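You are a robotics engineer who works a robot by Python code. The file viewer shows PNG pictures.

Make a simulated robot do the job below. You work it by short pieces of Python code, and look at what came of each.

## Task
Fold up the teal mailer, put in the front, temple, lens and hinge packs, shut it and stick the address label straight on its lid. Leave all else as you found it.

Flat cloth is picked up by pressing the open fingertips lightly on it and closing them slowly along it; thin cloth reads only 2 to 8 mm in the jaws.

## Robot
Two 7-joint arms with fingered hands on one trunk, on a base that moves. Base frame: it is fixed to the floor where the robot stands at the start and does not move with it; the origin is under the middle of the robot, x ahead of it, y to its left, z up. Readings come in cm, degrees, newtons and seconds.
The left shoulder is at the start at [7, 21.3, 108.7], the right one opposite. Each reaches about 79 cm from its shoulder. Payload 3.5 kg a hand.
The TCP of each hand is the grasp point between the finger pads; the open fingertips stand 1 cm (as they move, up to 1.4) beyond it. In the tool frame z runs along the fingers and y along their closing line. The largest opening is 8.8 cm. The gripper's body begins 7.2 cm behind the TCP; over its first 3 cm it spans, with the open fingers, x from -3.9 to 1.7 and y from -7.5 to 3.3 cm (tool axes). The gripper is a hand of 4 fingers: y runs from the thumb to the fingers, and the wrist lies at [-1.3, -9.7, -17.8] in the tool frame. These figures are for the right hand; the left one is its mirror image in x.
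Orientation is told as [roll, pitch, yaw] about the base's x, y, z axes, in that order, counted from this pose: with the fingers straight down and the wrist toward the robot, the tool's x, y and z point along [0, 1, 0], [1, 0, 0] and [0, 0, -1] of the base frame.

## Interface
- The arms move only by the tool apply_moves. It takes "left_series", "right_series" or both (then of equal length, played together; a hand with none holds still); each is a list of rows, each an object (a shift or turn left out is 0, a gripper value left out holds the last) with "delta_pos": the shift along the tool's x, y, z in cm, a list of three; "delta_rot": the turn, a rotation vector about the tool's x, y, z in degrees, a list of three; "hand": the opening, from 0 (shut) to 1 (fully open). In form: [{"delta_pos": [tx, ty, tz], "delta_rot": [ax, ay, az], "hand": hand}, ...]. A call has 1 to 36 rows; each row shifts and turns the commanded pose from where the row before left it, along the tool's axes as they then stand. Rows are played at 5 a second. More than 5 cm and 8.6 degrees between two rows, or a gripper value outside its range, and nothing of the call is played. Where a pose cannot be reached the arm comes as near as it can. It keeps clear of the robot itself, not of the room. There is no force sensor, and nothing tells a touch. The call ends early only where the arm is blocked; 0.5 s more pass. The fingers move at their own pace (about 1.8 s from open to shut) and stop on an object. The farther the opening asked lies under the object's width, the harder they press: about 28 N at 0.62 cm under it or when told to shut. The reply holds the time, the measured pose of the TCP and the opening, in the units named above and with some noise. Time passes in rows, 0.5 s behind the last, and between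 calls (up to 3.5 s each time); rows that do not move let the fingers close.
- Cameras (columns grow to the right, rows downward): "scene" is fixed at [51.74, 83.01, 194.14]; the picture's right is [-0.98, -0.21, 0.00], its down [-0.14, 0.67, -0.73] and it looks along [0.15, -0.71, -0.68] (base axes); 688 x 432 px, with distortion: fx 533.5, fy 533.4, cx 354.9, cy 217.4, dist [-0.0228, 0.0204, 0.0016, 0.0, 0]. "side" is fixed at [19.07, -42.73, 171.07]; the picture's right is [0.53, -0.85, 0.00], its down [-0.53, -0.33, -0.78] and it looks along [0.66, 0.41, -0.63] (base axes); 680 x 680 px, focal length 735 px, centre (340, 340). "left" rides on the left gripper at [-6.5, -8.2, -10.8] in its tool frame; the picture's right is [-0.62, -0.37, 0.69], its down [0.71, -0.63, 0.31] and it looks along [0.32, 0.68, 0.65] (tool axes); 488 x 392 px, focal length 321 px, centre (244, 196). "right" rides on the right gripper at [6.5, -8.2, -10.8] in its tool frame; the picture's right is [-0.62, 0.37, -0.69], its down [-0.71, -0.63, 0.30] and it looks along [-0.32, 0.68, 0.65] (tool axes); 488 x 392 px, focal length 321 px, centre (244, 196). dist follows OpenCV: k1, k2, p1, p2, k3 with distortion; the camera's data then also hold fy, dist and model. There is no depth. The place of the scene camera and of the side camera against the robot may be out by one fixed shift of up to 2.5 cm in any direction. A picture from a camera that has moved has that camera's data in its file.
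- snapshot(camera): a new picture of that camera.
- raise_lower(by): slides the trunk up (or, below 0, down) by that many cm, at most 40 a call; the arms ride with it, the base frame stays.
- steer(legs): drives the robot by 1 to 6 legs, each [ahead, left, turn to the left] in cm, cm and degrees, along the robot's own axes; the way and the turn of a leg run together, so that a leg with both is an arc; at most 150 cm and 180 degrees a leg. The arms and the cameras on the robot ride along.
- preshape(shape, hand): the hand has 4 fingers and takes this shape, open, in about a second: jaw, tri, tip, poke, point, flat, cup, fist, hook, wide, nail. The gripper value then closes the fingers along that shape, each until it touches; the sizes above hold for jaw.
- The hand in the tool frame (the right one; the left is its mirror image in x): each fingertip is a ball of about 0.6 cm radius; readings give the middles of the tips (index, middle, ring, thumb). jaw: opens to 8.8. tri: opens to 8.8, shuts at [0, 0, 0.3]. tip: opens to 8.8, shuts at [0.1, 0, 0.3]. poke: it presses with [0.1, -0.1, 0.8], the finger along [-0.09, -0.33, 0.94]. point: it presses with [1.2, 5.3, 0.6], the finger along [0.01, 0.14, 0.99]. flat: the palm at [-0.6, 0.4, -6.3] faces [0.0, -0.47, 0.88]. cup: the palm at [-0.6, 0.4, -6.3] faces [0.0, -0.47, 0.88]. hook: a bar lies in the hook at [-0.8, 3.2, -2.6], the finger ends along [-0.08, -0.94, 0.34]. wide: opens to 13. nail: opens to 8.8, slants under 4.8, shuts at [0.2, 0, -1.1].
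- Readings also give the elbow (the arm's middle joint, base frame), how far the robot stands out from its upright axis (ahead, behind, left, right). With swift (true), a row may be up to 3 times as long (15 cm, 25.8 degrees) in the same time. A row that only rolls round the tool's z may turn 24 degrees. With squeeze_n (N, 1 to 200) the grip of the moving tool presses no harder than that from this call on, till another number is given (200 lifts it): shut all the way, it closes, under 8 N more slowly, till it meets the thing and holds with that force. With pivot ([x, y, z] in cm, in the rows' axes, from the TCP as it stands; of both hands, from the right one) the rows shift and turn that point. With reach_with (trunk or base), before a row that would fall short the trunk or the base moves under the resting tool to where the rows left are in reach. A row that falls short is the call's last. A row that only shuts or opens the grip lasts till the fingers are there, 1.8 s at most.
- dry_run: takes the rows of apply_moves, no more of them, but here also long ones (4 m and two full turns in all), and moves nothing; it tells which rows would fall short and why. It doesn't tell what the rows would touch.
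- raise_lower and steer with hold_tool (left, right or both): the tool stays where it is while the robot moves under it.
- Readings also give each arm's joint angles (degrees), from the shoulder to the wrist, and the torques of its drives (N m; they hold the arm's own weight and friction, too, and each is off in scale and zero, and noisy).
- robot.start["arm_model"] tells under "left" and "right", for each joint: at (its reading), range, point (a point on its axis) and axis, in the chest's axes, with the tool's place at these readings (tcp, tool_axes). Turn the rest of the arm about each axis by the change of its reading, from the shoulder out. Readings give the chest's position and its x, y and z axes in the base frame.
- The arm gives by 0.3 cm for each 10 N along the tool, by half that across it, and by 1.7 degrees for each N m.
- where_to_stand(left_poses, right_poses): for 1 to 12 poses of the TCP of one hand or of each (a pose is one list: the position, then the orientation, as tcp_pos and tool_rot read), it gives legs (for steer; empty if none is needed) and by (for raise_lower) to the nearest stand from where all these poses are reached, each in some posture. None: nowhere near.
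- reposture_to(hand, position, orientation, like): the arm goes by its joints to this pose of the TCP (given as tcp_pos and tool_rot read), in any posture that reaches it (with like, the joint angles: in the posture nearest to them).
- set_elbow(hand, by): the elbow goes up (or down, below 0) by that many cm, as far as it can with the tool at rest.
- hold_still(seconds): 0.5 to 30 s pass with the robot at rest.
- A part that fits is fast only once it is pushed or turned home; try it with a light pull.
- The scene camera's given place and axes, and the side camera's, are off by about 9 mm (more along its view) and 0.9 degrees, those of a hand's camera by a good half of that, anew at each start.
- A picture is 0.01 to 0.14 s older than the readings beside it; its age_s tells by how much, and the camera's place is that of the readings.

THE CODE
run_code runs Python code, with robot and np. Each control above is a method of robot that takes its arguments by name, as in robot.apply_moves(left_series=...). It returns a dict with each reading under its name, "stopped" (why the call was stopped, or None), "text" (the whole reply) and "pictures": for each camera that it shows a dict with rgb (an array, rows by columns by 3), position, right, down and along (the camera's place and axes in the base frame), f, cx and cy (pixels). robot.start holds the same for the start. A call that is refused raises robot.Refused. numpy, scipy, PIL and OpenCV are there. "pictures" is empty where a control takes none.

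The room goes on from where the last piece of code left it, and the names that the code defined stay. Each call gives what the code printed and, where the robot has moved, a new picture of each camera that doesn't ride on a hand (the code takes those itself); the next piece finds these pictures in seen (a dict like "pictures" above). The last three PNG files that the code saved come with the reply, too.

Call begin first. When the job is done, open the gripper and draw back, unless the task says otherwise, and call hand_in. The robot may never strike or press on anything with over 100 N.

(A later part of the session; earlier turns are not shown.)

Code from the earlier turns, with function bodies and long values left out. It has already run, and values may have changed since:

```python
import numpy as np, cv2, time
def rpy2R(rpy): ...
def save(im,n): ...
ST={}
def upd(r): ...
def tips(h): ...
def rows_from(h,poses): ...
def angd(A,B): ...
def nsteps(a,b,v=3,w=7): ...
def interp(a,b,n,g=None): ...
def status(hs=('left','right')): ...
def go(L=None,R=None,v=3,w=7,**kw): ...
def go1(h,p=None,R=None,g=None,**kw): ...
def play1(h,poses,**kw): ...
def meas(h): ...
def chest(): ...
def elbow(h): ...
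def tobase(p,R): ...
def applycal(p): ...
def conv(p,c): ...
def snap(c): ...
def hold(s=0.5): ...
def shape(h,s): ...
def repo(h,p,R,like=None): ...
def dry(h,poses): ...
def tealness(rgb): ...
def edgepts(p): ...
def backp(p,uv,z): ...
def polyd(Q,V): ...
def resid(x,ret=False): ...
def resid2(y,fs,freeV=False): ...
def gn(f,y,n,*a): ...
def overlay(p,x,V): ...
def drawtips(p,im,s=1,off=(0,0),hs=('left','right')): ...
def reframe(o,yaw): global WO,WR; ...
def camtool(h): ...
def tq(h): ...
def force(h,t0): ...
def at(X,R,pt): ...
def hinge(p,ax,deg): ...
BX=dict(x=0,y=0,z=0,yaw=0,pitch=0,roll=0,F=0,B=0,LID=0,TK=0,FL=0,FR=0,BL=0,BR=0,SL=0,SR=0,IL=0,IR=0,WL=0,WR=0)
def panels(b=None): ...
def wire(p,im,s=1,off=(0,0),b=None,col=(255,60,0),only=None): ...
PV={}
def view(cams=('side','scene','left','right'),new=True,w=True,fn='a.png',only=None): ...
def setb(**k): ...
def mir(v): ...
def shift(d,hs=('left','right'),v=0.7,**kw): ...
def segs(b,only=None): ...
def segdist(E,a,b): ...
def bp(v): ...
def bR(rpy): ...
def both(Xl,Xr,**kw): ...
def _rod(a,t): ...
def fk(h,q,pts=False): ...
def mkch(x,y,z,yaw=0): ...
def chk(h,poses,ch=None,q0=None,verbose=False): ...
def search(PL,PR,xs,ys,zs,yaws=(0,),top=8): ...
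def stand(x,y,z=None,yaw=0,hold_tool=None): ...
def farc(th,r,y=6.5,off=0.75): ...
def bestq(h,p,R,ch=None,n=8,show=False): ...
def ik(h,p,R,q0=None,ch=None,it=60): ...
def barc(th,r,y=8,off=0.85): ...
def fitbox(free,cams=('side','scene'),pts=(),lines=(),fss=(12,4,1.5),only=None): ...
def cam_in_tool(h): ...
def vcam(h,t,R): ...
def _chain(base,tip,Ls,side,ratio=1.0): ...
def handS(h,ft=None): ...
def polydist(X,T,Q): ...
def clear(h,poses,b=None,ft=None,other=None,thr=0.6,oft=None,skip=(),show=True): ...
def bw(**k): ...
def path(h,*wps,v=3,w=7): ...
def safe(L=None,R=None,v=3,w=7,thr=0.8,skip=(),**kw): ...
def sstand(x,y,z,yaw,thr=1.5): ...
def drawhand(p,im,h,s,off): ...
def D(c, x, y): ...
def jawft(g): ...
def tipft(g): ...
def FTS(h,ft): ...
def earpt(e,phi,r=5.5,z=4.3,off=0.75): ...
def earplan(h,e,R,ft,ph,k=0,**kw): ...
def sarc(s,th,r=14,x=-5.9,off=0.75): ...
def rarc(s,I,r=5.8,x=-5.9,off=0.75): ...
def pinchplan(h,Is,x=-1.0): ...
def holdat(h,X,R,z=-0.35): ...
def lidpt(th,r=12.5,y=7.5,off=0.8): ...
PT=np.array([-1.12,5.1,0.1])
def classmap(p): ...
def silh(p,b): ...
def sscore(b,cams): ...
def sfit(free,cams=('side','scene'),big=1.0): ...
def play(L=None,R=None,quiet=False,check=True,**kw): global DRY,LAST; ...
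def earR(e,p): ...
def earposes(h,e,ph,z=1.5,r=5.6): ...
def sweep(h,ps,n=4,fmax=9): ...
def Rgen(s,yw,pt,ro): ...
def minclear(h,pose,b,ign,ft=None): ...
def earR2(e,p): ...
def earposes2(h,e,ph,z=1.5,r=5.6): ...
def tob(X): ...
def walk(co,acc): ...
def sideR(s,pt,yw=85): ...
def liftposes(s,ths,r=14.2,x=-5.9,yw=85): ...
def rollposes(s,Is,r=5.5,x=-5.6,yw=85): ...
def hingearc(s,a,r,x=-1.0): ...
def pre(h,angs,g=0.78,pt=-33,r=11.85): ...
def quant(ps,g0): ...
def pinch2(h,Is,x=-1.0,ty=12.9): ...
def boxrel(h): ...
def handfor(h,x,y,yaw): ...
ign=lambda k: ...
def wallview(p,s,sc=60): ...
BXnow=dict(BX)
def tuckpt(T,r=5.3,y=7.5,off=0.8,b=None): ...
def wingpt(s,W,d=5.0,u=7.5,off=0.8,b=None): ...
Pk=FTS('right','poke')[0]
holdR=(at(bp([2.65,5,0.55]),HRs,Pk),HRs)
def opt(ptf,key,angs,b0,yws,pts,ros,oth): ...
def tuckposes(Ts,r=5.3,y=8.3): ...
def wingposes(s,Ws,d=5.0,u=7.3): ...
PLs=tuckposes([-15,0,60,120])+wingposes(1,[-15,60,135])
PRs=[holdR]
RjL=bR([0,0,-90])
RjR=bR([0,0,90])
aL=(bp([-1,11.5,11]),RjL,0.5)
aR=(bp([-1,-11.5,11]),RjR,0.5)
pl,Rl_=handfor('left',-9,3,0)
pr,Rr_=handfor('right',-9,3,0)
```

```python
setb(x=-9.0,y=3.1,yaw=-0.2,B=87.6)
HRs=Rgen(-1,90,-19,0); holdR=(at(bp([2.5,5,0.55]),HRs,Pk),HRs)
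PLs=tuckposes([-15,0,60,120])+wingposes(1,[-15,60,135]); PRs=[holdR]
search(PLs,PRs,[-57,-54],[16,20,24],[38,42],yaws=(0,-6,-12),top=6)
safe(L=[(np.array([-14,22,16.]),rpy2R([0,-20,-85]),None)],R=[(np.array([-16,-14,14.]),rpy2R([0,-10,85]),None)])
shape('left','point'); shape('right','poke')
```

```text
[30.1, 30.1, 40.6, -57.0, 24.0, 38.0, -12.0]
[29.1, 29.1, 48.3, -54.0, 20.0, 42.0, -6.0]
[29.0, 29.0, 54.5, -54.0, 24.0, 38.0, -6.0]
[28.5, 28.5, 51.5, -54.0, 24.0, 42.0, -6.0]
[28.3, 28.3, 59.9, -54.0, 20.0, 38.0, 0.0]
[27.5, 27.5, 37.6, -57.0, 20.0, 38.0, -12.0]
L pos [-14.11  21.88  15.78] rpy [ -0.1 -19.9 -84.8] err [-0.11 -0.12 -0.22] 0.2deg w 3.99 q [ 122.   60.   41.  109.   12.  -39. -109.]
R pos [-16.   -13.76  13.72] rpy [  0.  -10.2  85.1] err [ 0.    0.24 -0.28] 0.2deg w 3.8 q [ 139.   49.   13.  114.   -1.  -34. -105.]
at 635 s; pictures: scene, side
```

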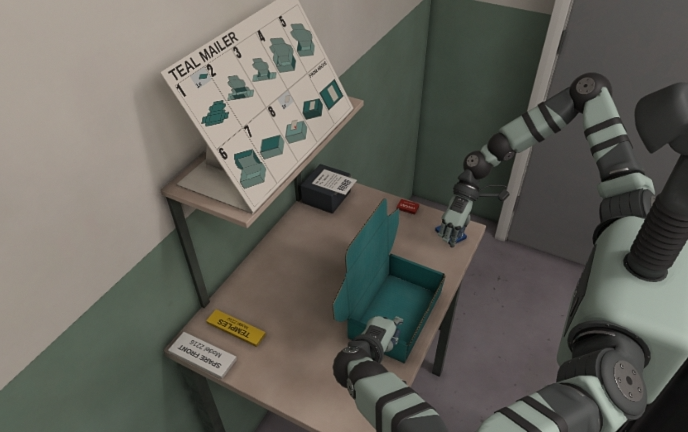

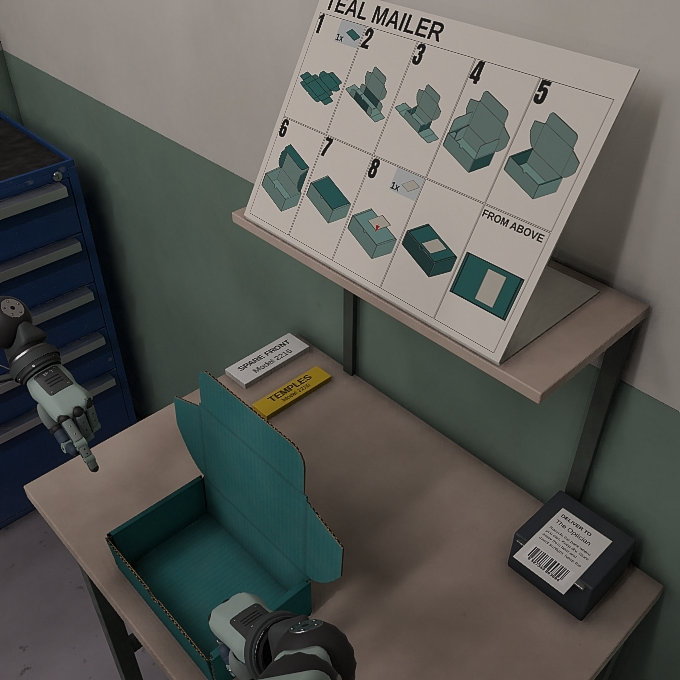

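```python
sstand(-55,21,39,-5)
HRs=Rgen(-1,90,-19,-3)
safe(R=[(at(bp([0,5,11]),HRs,Pk),HRs,None),(at(bp([1,5,3]),HRs,Pk),HRs,None),(at(bp([2.4,5,1.8]),HRs,Pk),HRs,None)],thr=0.4,v=2)
holdat('right',[2.4,5],HRs,z=-0.35)
view(); sfit(['LID'],big=0.5)
print(elbow('right'), tob(meas('right')[0]+meas('right')[1]@[-1.3,-9.7,-17.8]))
```

```text
chest [-55.09  21.05  38.92]
L pos [-9.94 33.66 19.03] rpy [  0.1 -20.1 -90.1] err [0. 0. 0.] 0.0deg w 8.05 q [ 121.   61.   42.  109.   14.  -39. -109.]
R pos [-15.23  -1.59  17.14] rpy [  0.  -10.   79.7] err [0. 0. 0.] 0.0deg w 0.02 q [ 139.   49.   13.  114.   -0.  -35. -105.]
R pos [-6.26  7.7   1.72] rpy [ -3.  -18.8  90.7] err [ 0.13 -0.17 -0.12] 0.2deg w 0.02 q [  90.   28.   34.   74.  -22.  -41. -105.]
hold [-3.64 -3.72 24.53] [-6.48  7.85  0.53]
{'LID': -0.45}
[-24.26 -15.34  35.06] [  3.23 -10.35  14.29]
at 643 s; pictures: scene, side, a.png
```

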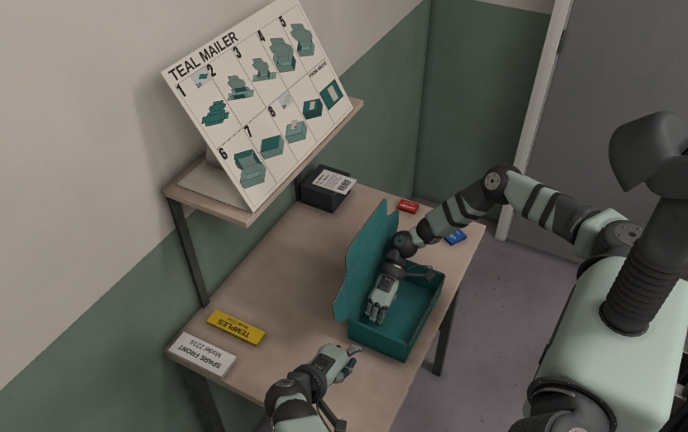

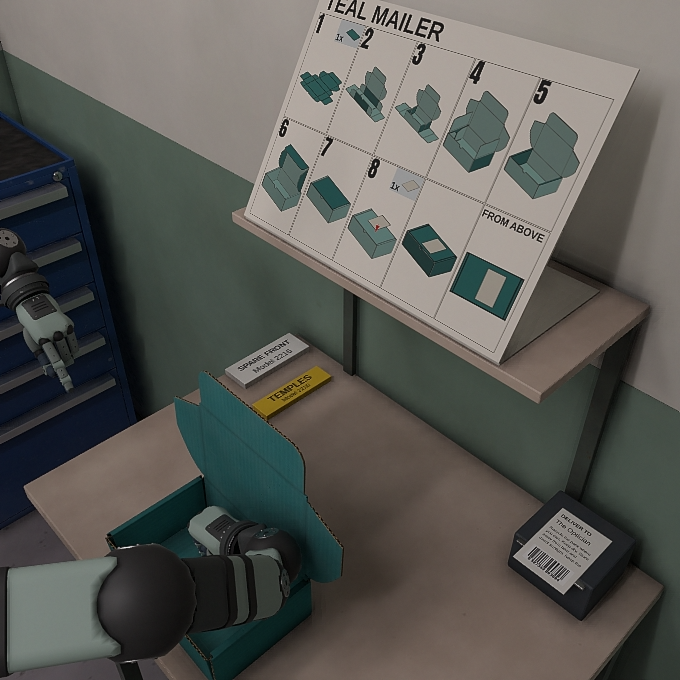

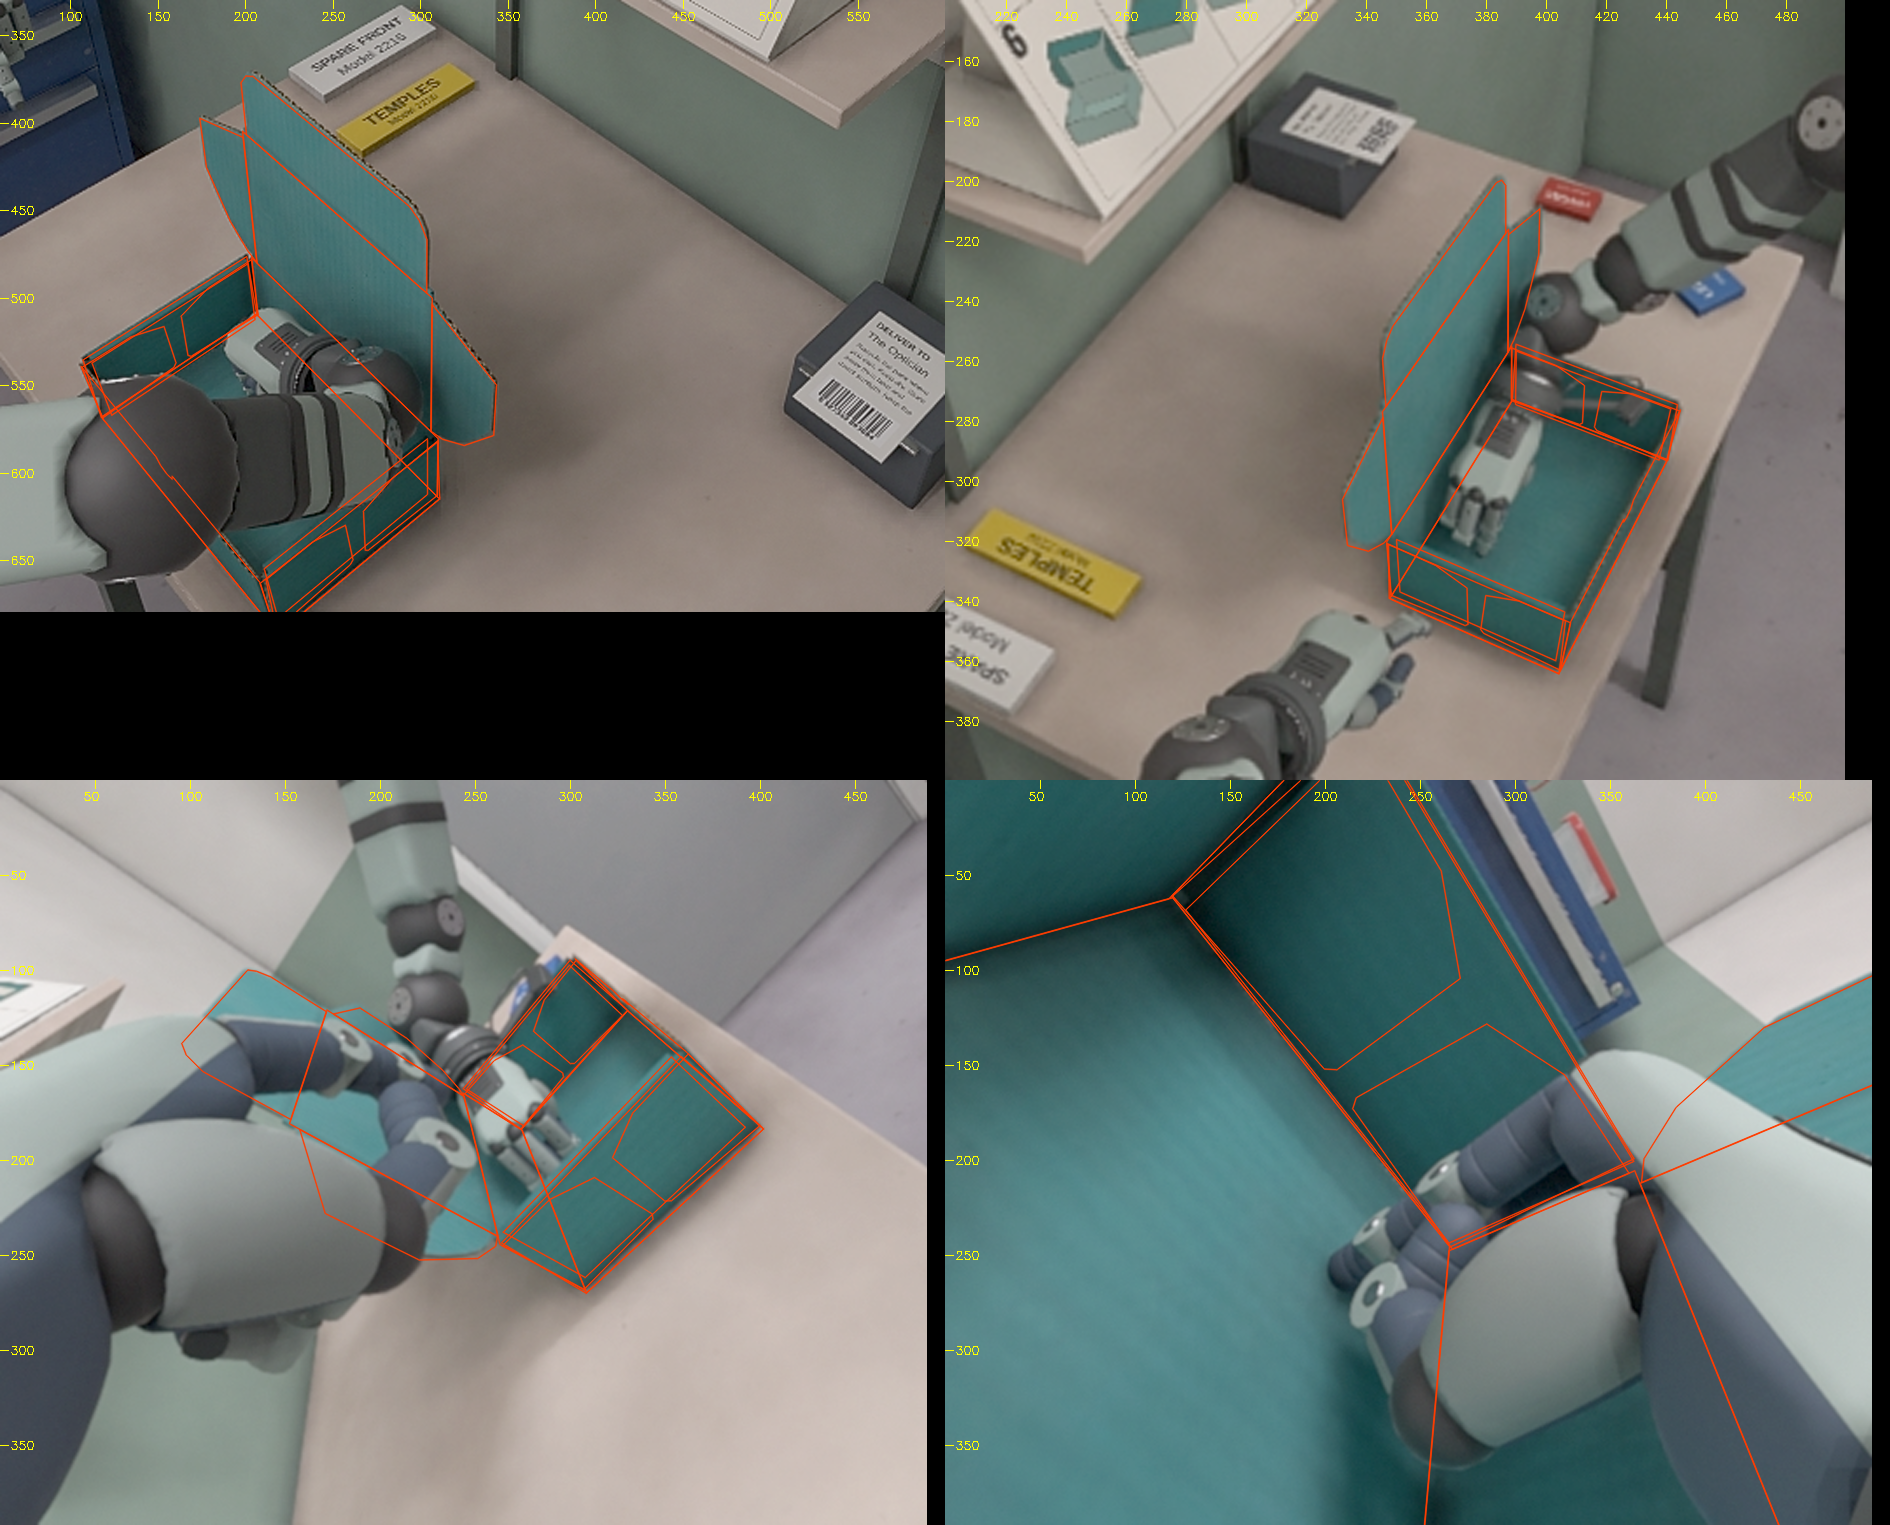

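```python
r_=upd(robot.set_elbow(hand='right',by=-7)); print(elbow('right')); status(['right'])
for ro in(0,2,4,6):
    HRs=Rgen(-1,90,-19,ro)
    go1('right',at(bp([2.4,5,-0.35]),HRs,Pk),HRs,w=1,quiet=True)
    for c in('side','scene'): PV[c]=snap(c)
    print(ro,tob(meas('right')[0]+meas('right')[1]@[-1.3,-9.7,-17.8]),end=' '); sfit(['LID'],big=0.5)
    if BX['LID']<-1.8: break
view()
```

```text
[-27.63 -17.22  28.2 ]
R pos [-6.36  7.82  0.72] rpy [ -3.3 -19.7  91.2] err [ 0.04 -0.05  1.03] 0.8deg w 0.02 q [  65.   35.   93.   66.   44.  -37. -152.]
0 [  4.02 -10.43  14.29] {'LID': -0.45}
2 [  4.73 -10.54  13.95] {'LID': -1.7}
4 [  5.07 -10.55  13.9 ] {'LID': -5.0}
at 649 s; pictures: scene, side, a.png
```

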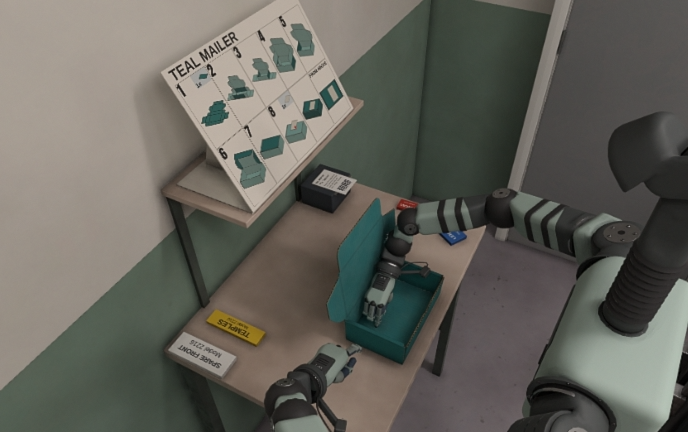

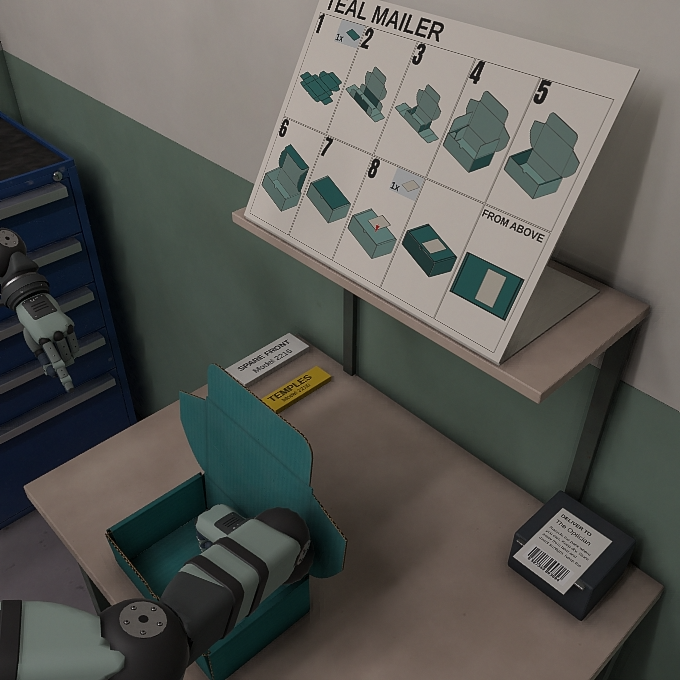

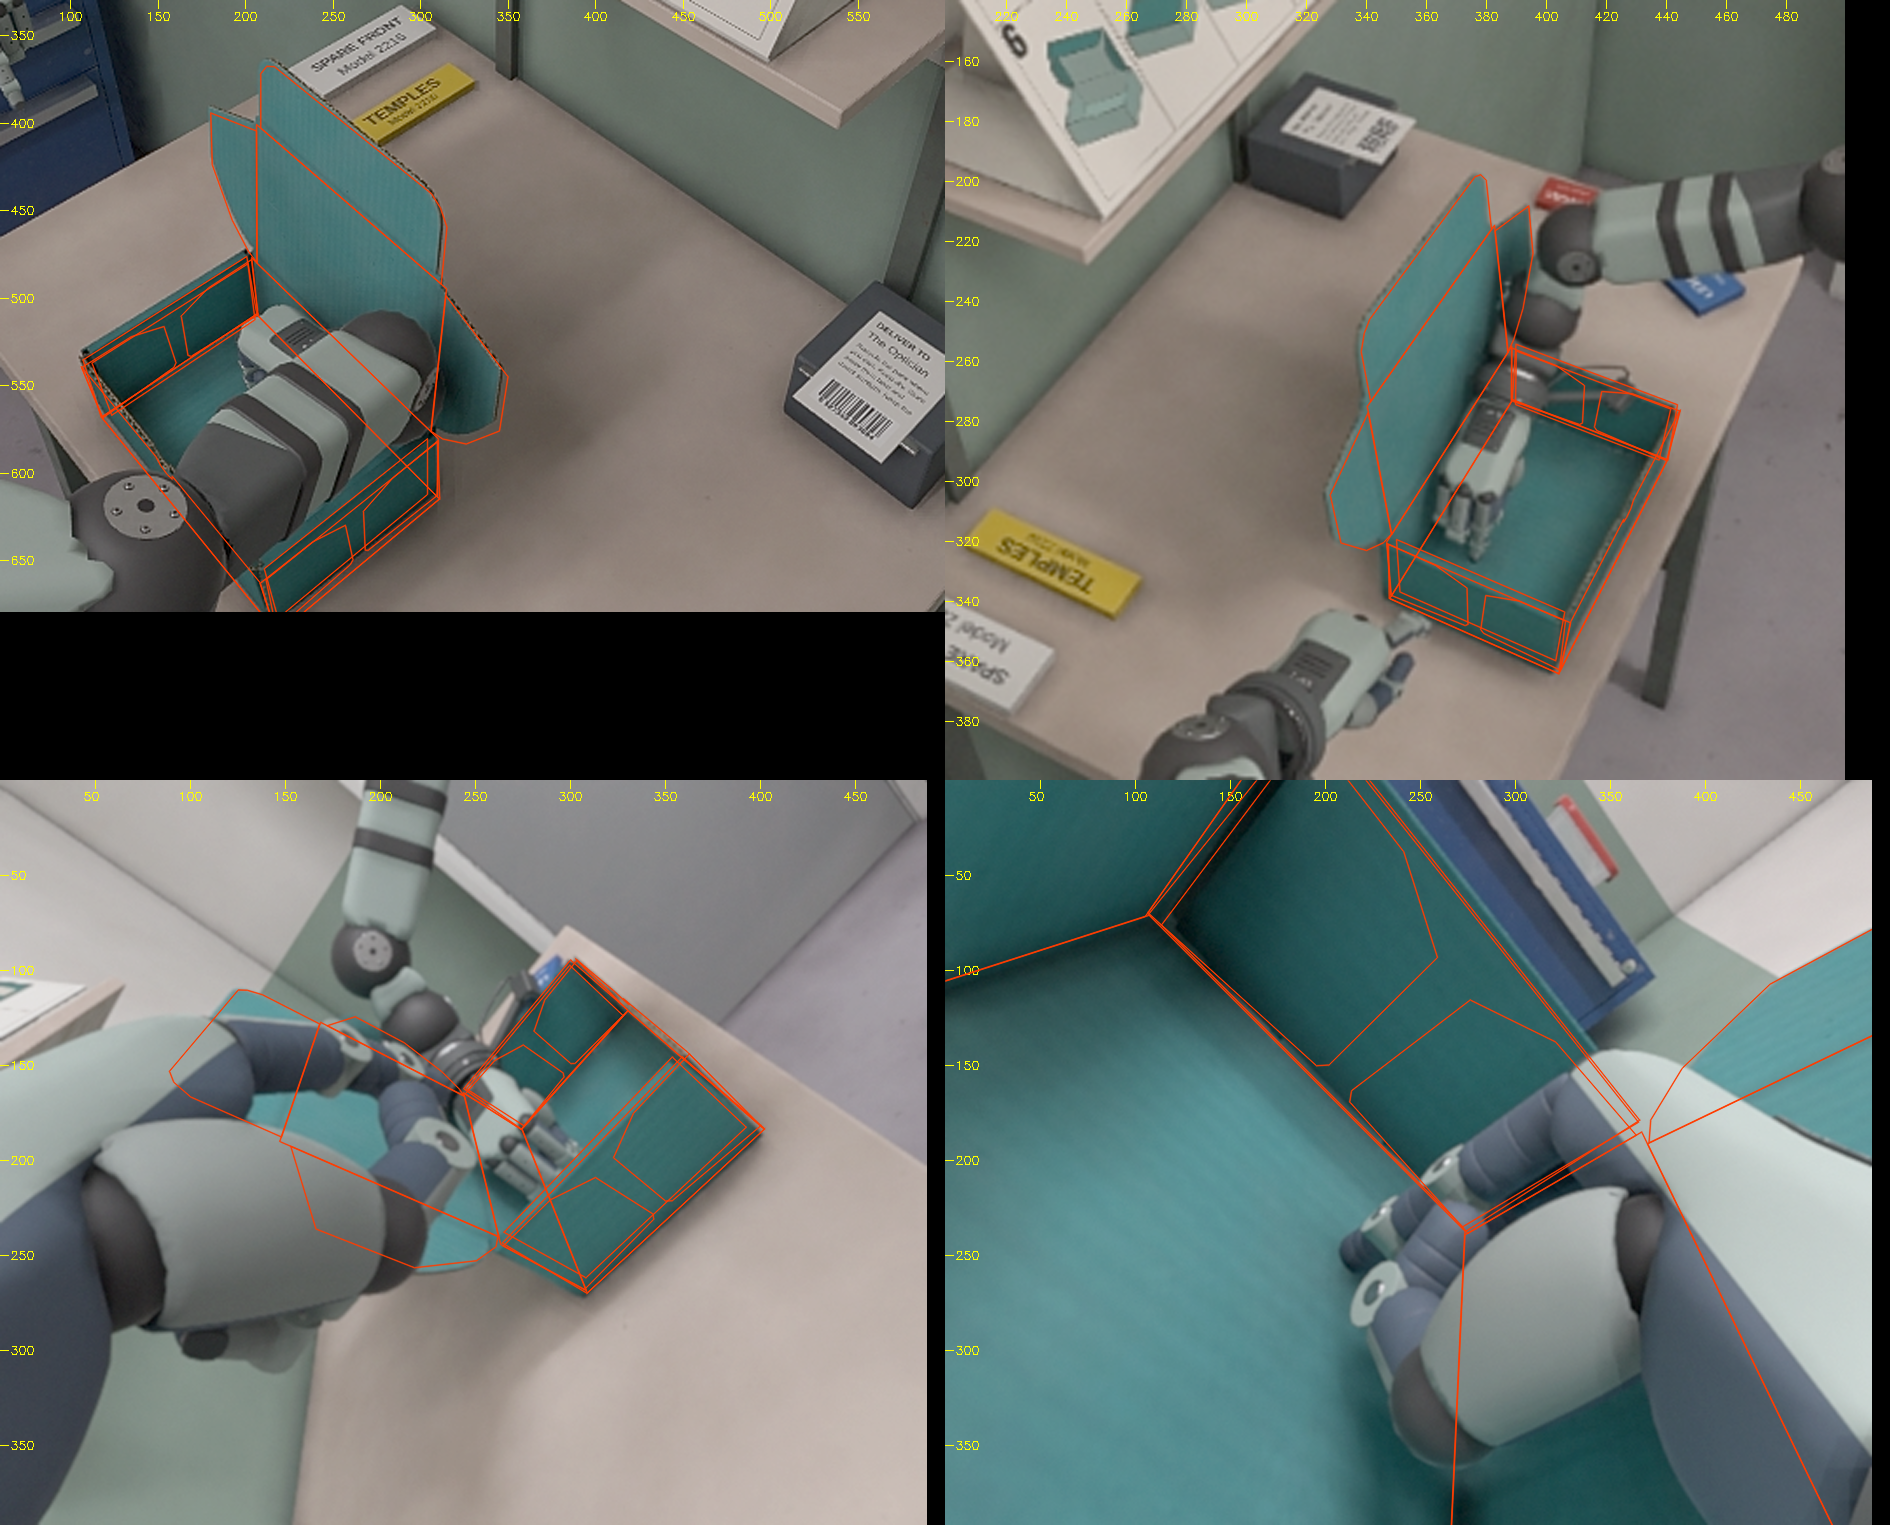

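```python
sfit(['x','y','yaw','LID'],big=0.5)
def joints(h,q=None):
    c,C=chest(); pp,RR,P,A=fk(h,ST[h+'_joint angles'] if q is None else q,True); return P@C.T+c
J=joints('right'); print(np.array([tob(j) for j in J]).round(1)); status()
for T in(60,90,105,120):
    Q=panels(dict(BX,TK=T))['TK'][1]
    print(T,np.array([tob(q) for q in Q[4:8]]).round(1).tolist())
view(new=False)
```

```text
{'x': -8.66, 'y': 3.67, 'yaw': -0.6, 'LID': -4.25}
[[-41.1   2.   38.8]
 [-41.6  -4.7  38.8]
 [-34.8  -9.6  36. ]
 [-17.5 -18.7  28.7]
 [  2.5 -12.8  20.6]
 [  4.6 -10.9  14. ]
 [  4.4  -6.3  11. ]]
L pos [-9.93 33.72 19.06] rpy [  0.2 -20.1 -90.2] err [0.02 0.06 0.03] 0.1deg w 8.05 q [ 121.   61.   42.  109.   14.  -39. -109.]
R pos [-6.05  7.73  0.59] rpy [  3.9 -19.9  88.4] err [ 0.32 -0.13  0.93] 1.0deg w 0.02 q [  68.   30.   89.   56.   48.  -44. -150.]
60 [[4.0, -8.5, 25.5], [4.5, -9.5, 25.2], [5.4, -10.2, 24.5], [9.4, -10.3, 21.5]]
90 [[2.7, -8.5, 22.3], [3.3, -9.5, 22.2], [4.4, -10.2, 22.1], [9.4, -10.3, 21.5]]
105 [[2.8, -8.5, 20.5], [3.3, -9.5, 20.6], [4.4, -10.2, 20.7], [9.4, -10.3, 21.5]]
120 [[3.3, -8.5, 18.8], [3.7, -9.5, 19.0], [4.8, -10.2, 19.5], [9.4, -10.3, 21.5]]
at 649 s; pictures: a.png
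```

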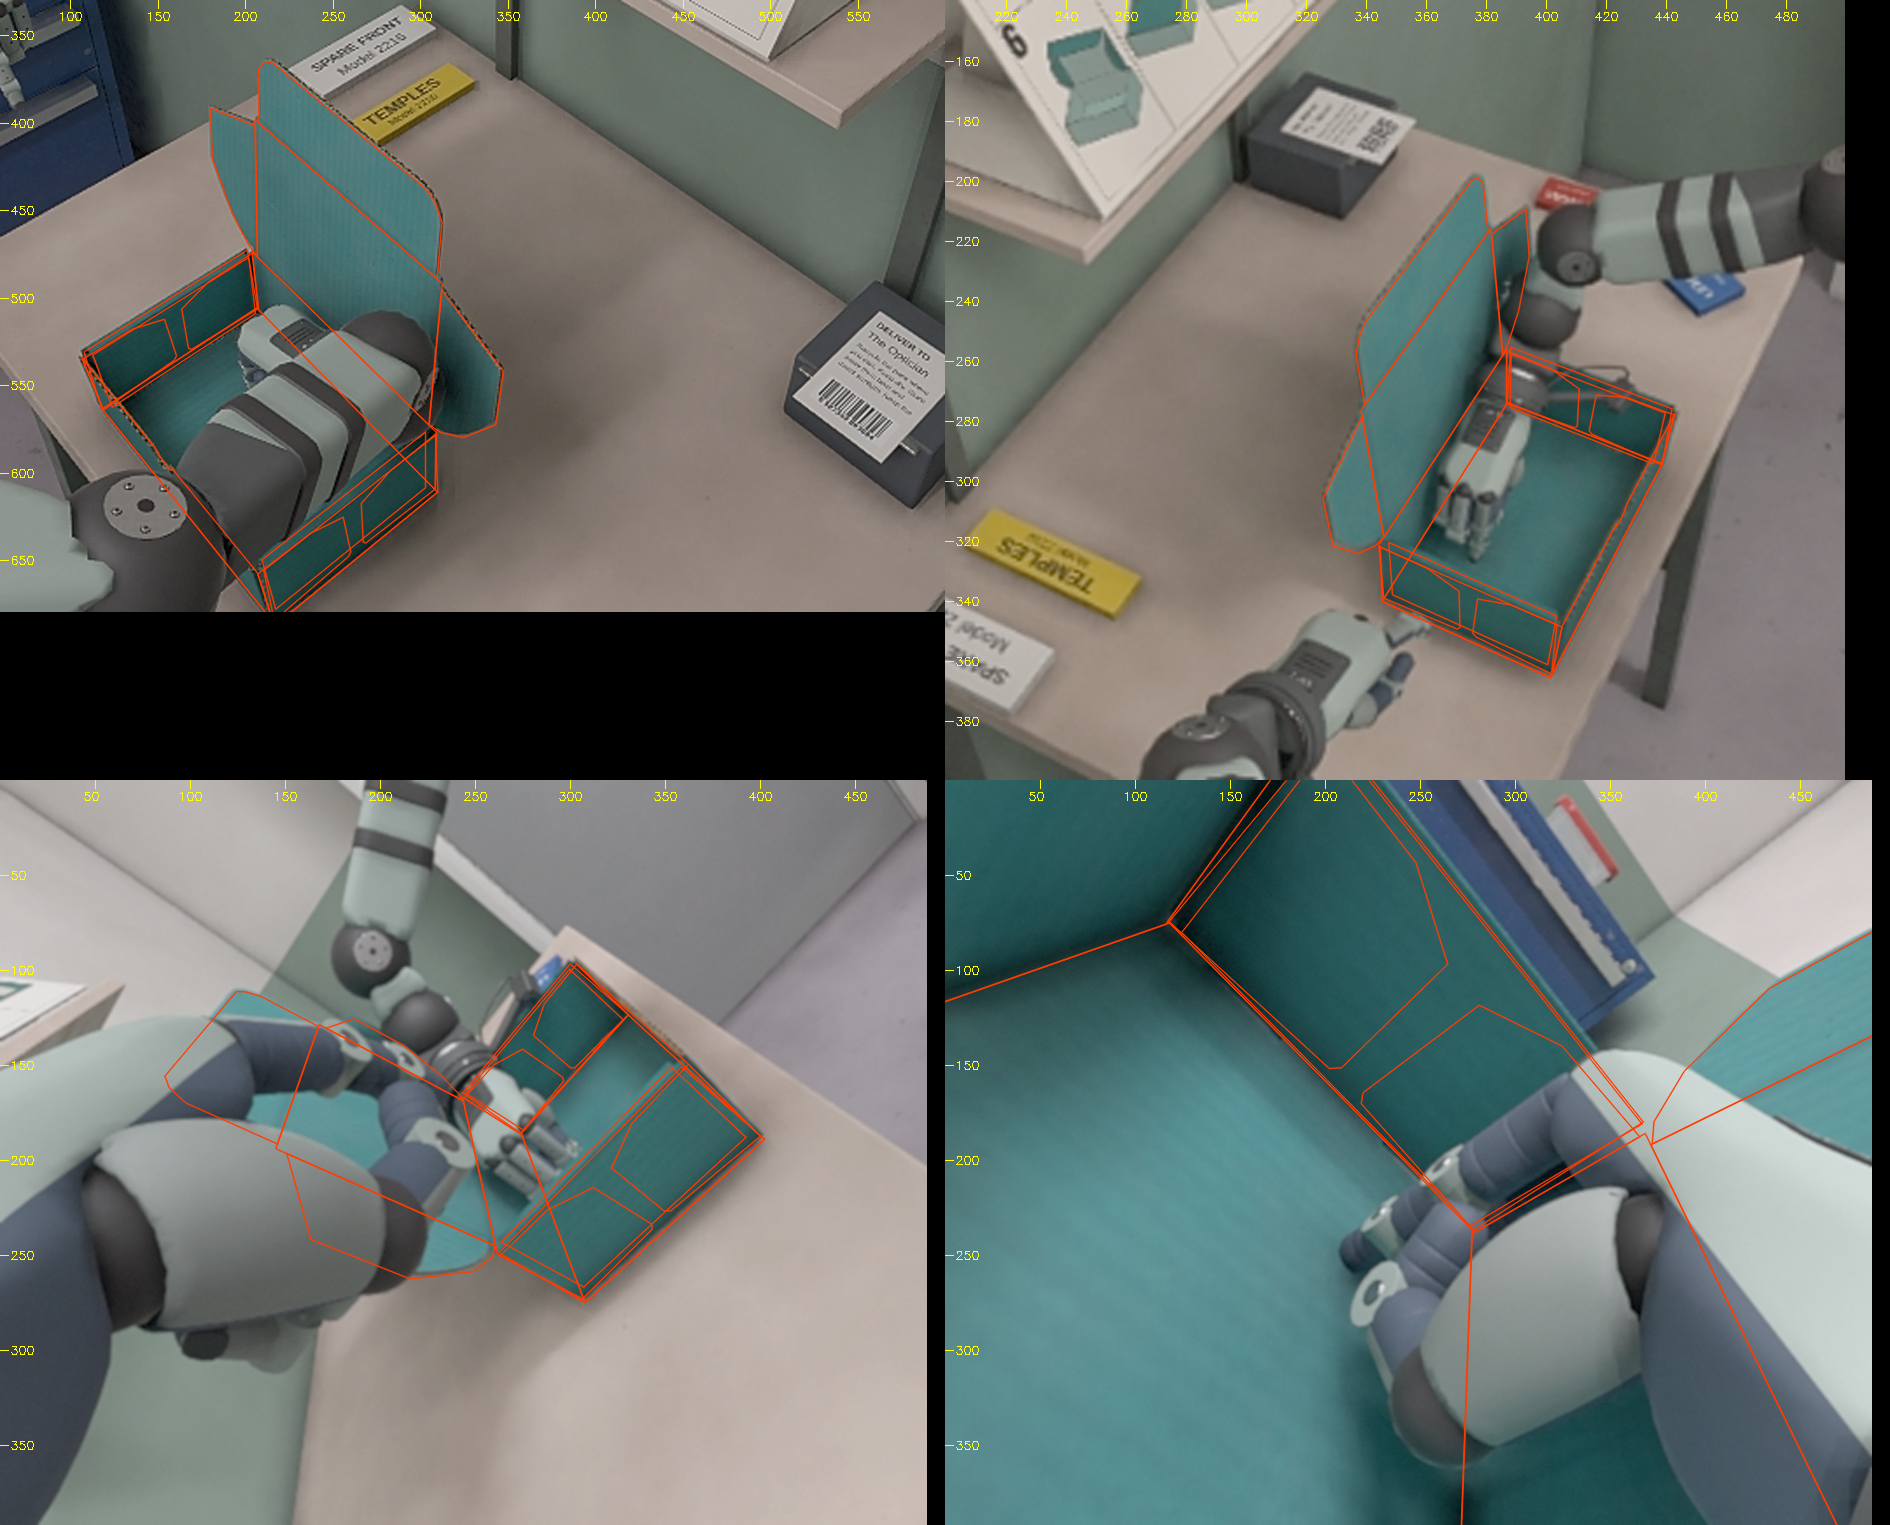

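```python
HRs=Rgen(-1,90,-19,0)
pt_=at(bp([3.1,5.6,0.55]),HRs,Pk)
for q0 in([90,28,34,74,-22,-41,-105],[100,28,15,74,-35,-30,-95]):
    q_=ik('right',pt_,HRs,q0)[0]; print(q_.round(0),np.array([tob(j) for j in joints('right',q_)[3:6]]).round(1).tolist())
go1('right',at(bp([2.2,5,2.0]),Rgen(-1,90,-19,-1),Pk),Rgen(-1,90,-19,-1),v=0.8,w=2)
upd(robot.set_elbow(hand='right',by=8))
go1('right',at(bp([3.1,5.6,1.6]),HRs,Pk),HRs,v=0.6)
holdat('right',[3.1,5.6],HRs,z=-0.35)
print(np.array([tob(j) for j in joints('right')[3:6]]).round(1).tolist())
view(); sfit(['x','y','yaw','LID'],big=0.5); view(new=False)
```

```text
[  84.   27.   44.   66.  -11.  -46. -109.] [[-15.7, -18.2, 33.8], [-0.4, -12.8, 18.4], [4.6, -9.6, 14.2]]
[  84.   27.   43.   66.  -13.  -46. -108.] [[-15.6, -18.1, 33.8], [-0.4, -12.9, 18.4], [4.6, -9.6, 14.2]]
R pos [-6.11  8.38  1.97] rpy [ -1.  -19.3  89.9] err [ 0.1  -0.04 -0.06] 0.4deg w 0.02 q [  67.   35.   93.   68.   46.  -36. -149.]
R pos [-5.2   8.91  1.59] rpy [  0.1 -19.2  89.4] err [ 0.11 -0.1  -0.04] 0.2deg w 0.02 q [  88.   26.   36.   68.  -21.  -44. -102.]
hold [-2.73 -3.42 21.87] [-5.39  9.07  0.52]
[[-15.4, -17.6, 34.4], [-0.6, -13.4, 18.1], [4.4, -9.7, 14.5]]
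{'x': -8.63, 'y': 3.67, 'yaw': -0.45, 'LID': -2.85}
at 655 s; pictures: scene, side, a.png
```

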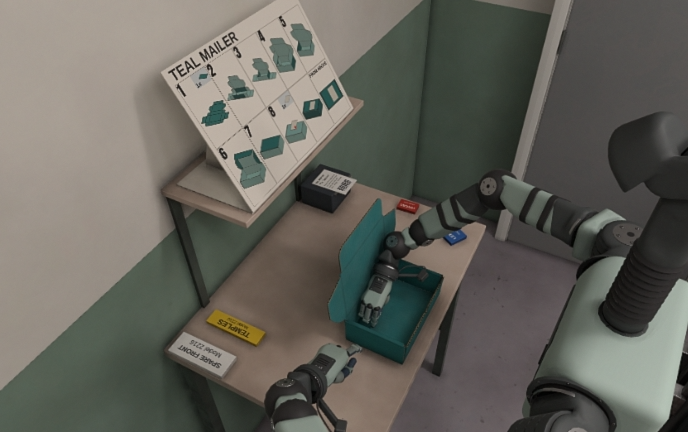

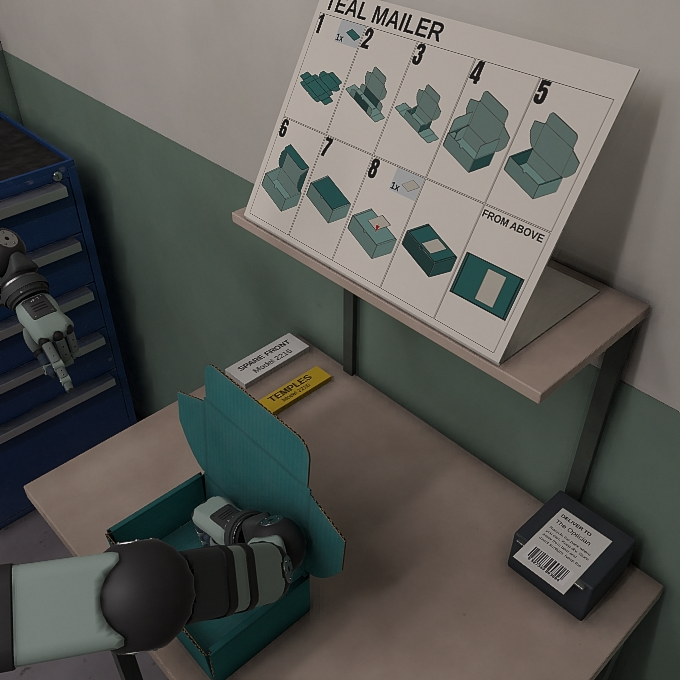

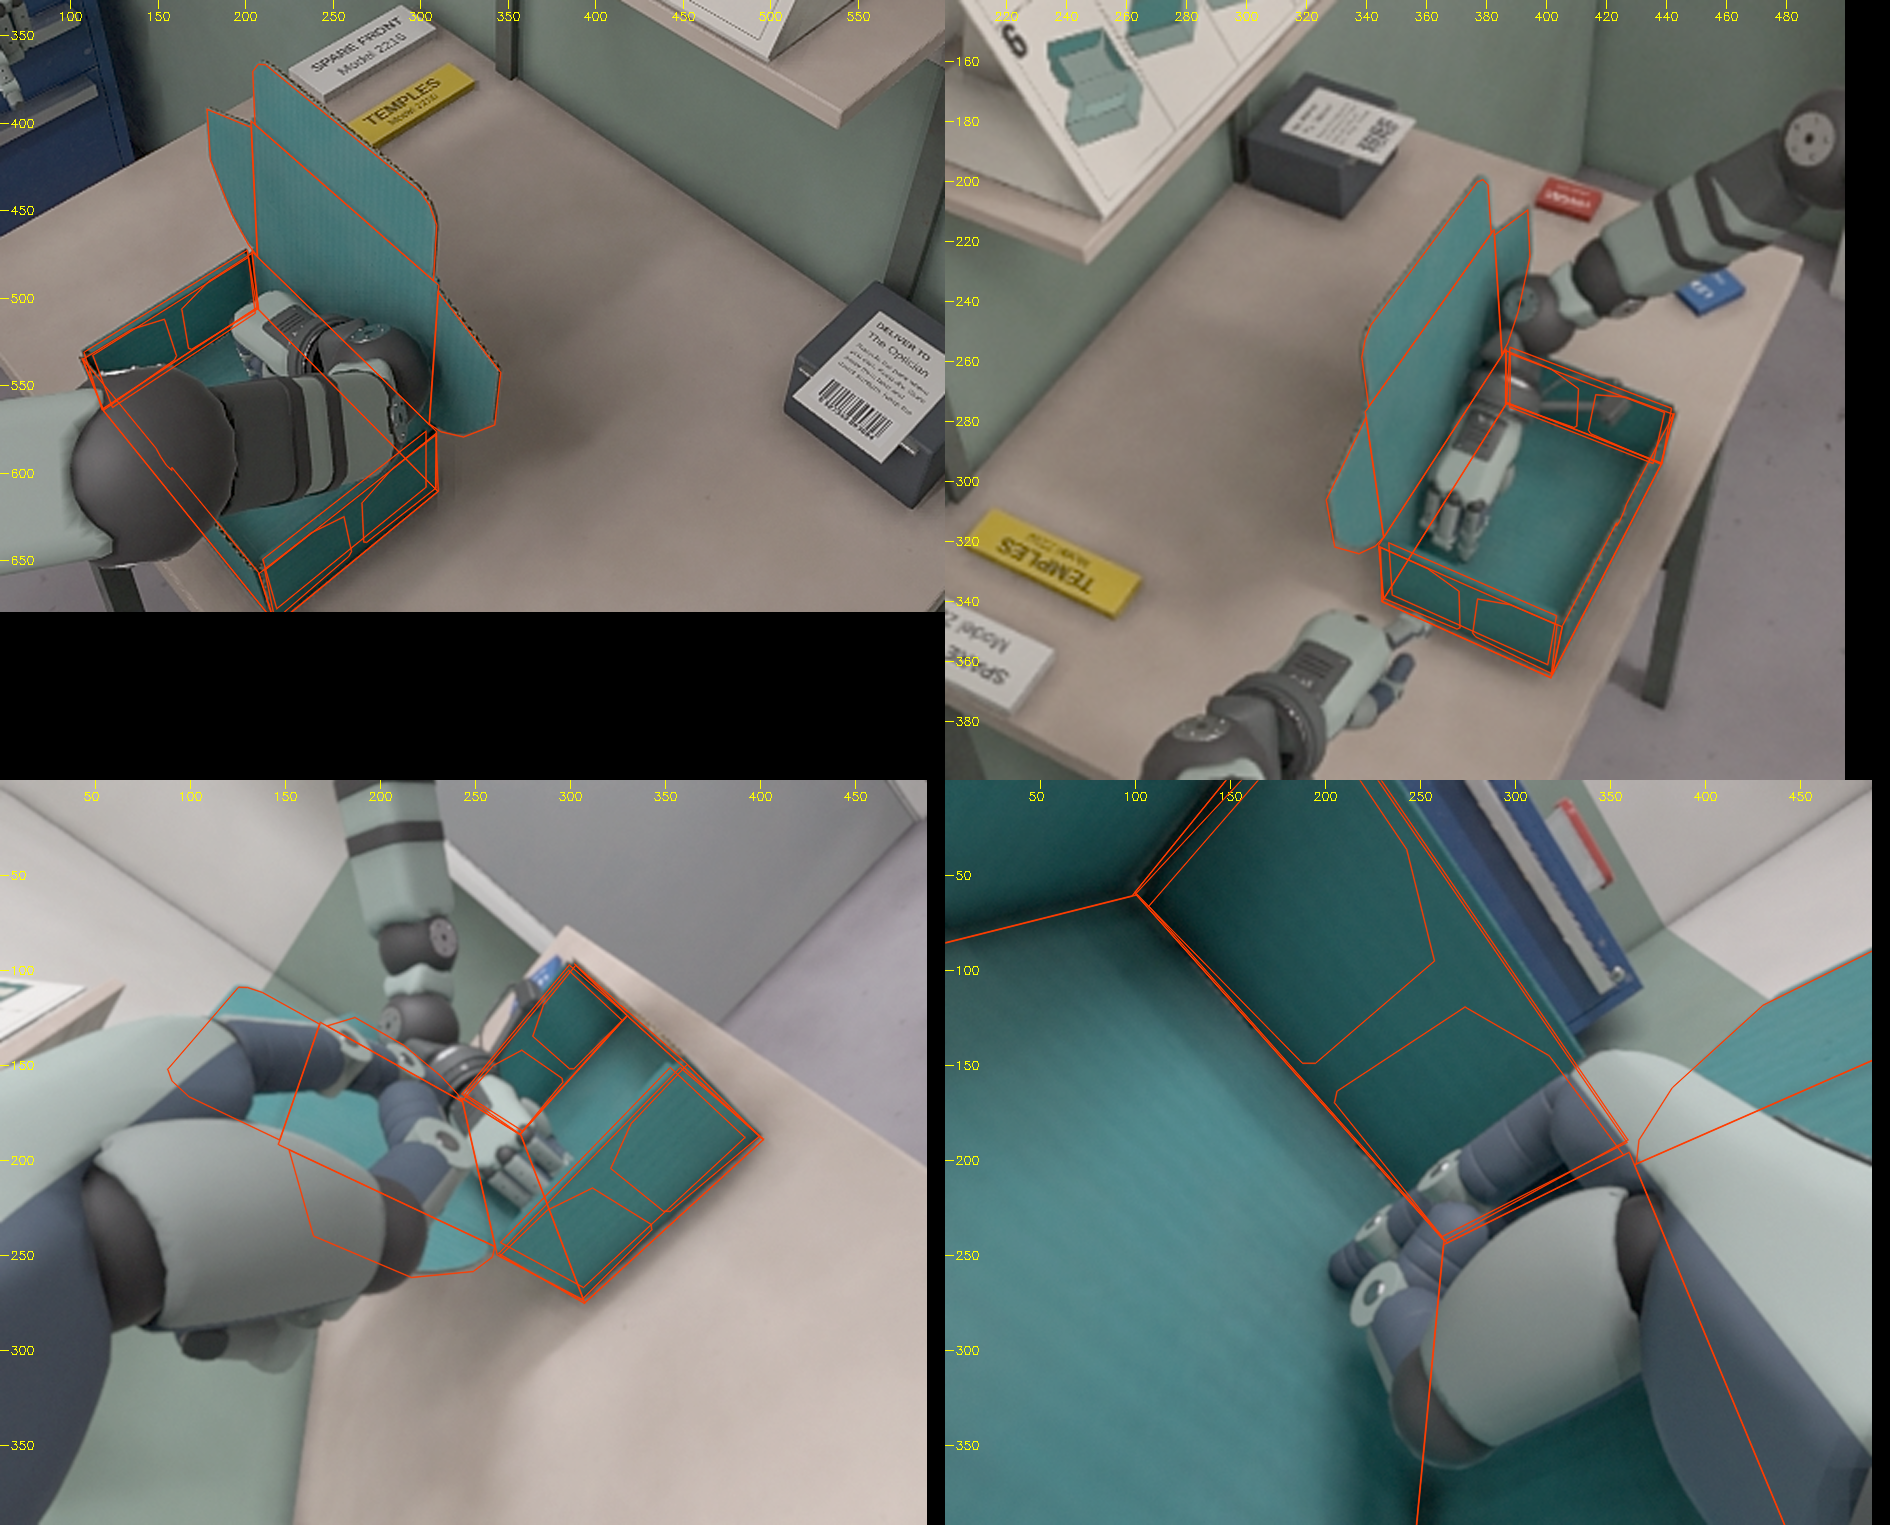

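```python
pa,Ra=tuckposes([-15])[0]
wps=[(pa+[0.5,12,0],Ra,None),(pa,Ra,None)]
print(chk('left',path('left',*wps)+tuckposes(range(-10,125,10))))
Ts=list(range(0,125,10))
clear('left',tuckposes(Ts),b=[dict(BX,TK=T) for T in Ts],thr=1.5)
safe(L=wps,thr=0.6)
sweep('left',tuckposes(range(-10,46,5)))
setb(TK=45); view(); sfit(['x','LID','TK'],big=1); view(new=False)
```

```text
24.13771460949323
left TK-index 0.3@0; TK-indextip 0.1@0; TK-thumbtip 1.2@0
L pos [ 4.6  15.86 23.2 ] rpy [-14.1 -33.1 -92.9] err [ 0.19 -0.12 -0.06] 0.2deg w 8.05 q [ 89.  11.  70.  31.  -1. -78. -85.]
4 err [ 0.09 -0.16  0.1 ] 0.3 F [-0.11  1.64 -0.23] | 8 err [ 0.26 -0.03  0.03] 0.2 F [2.27 3.66 0.89] | 12 err [ 0.23 -0.05  0.11] 0.4 F [3.31 3.11 1.64] | 
{'x': -7.97, 'LID': 0.15, 'TK': 38.55}
at 663 s; pictures: scene, side, a.png
```

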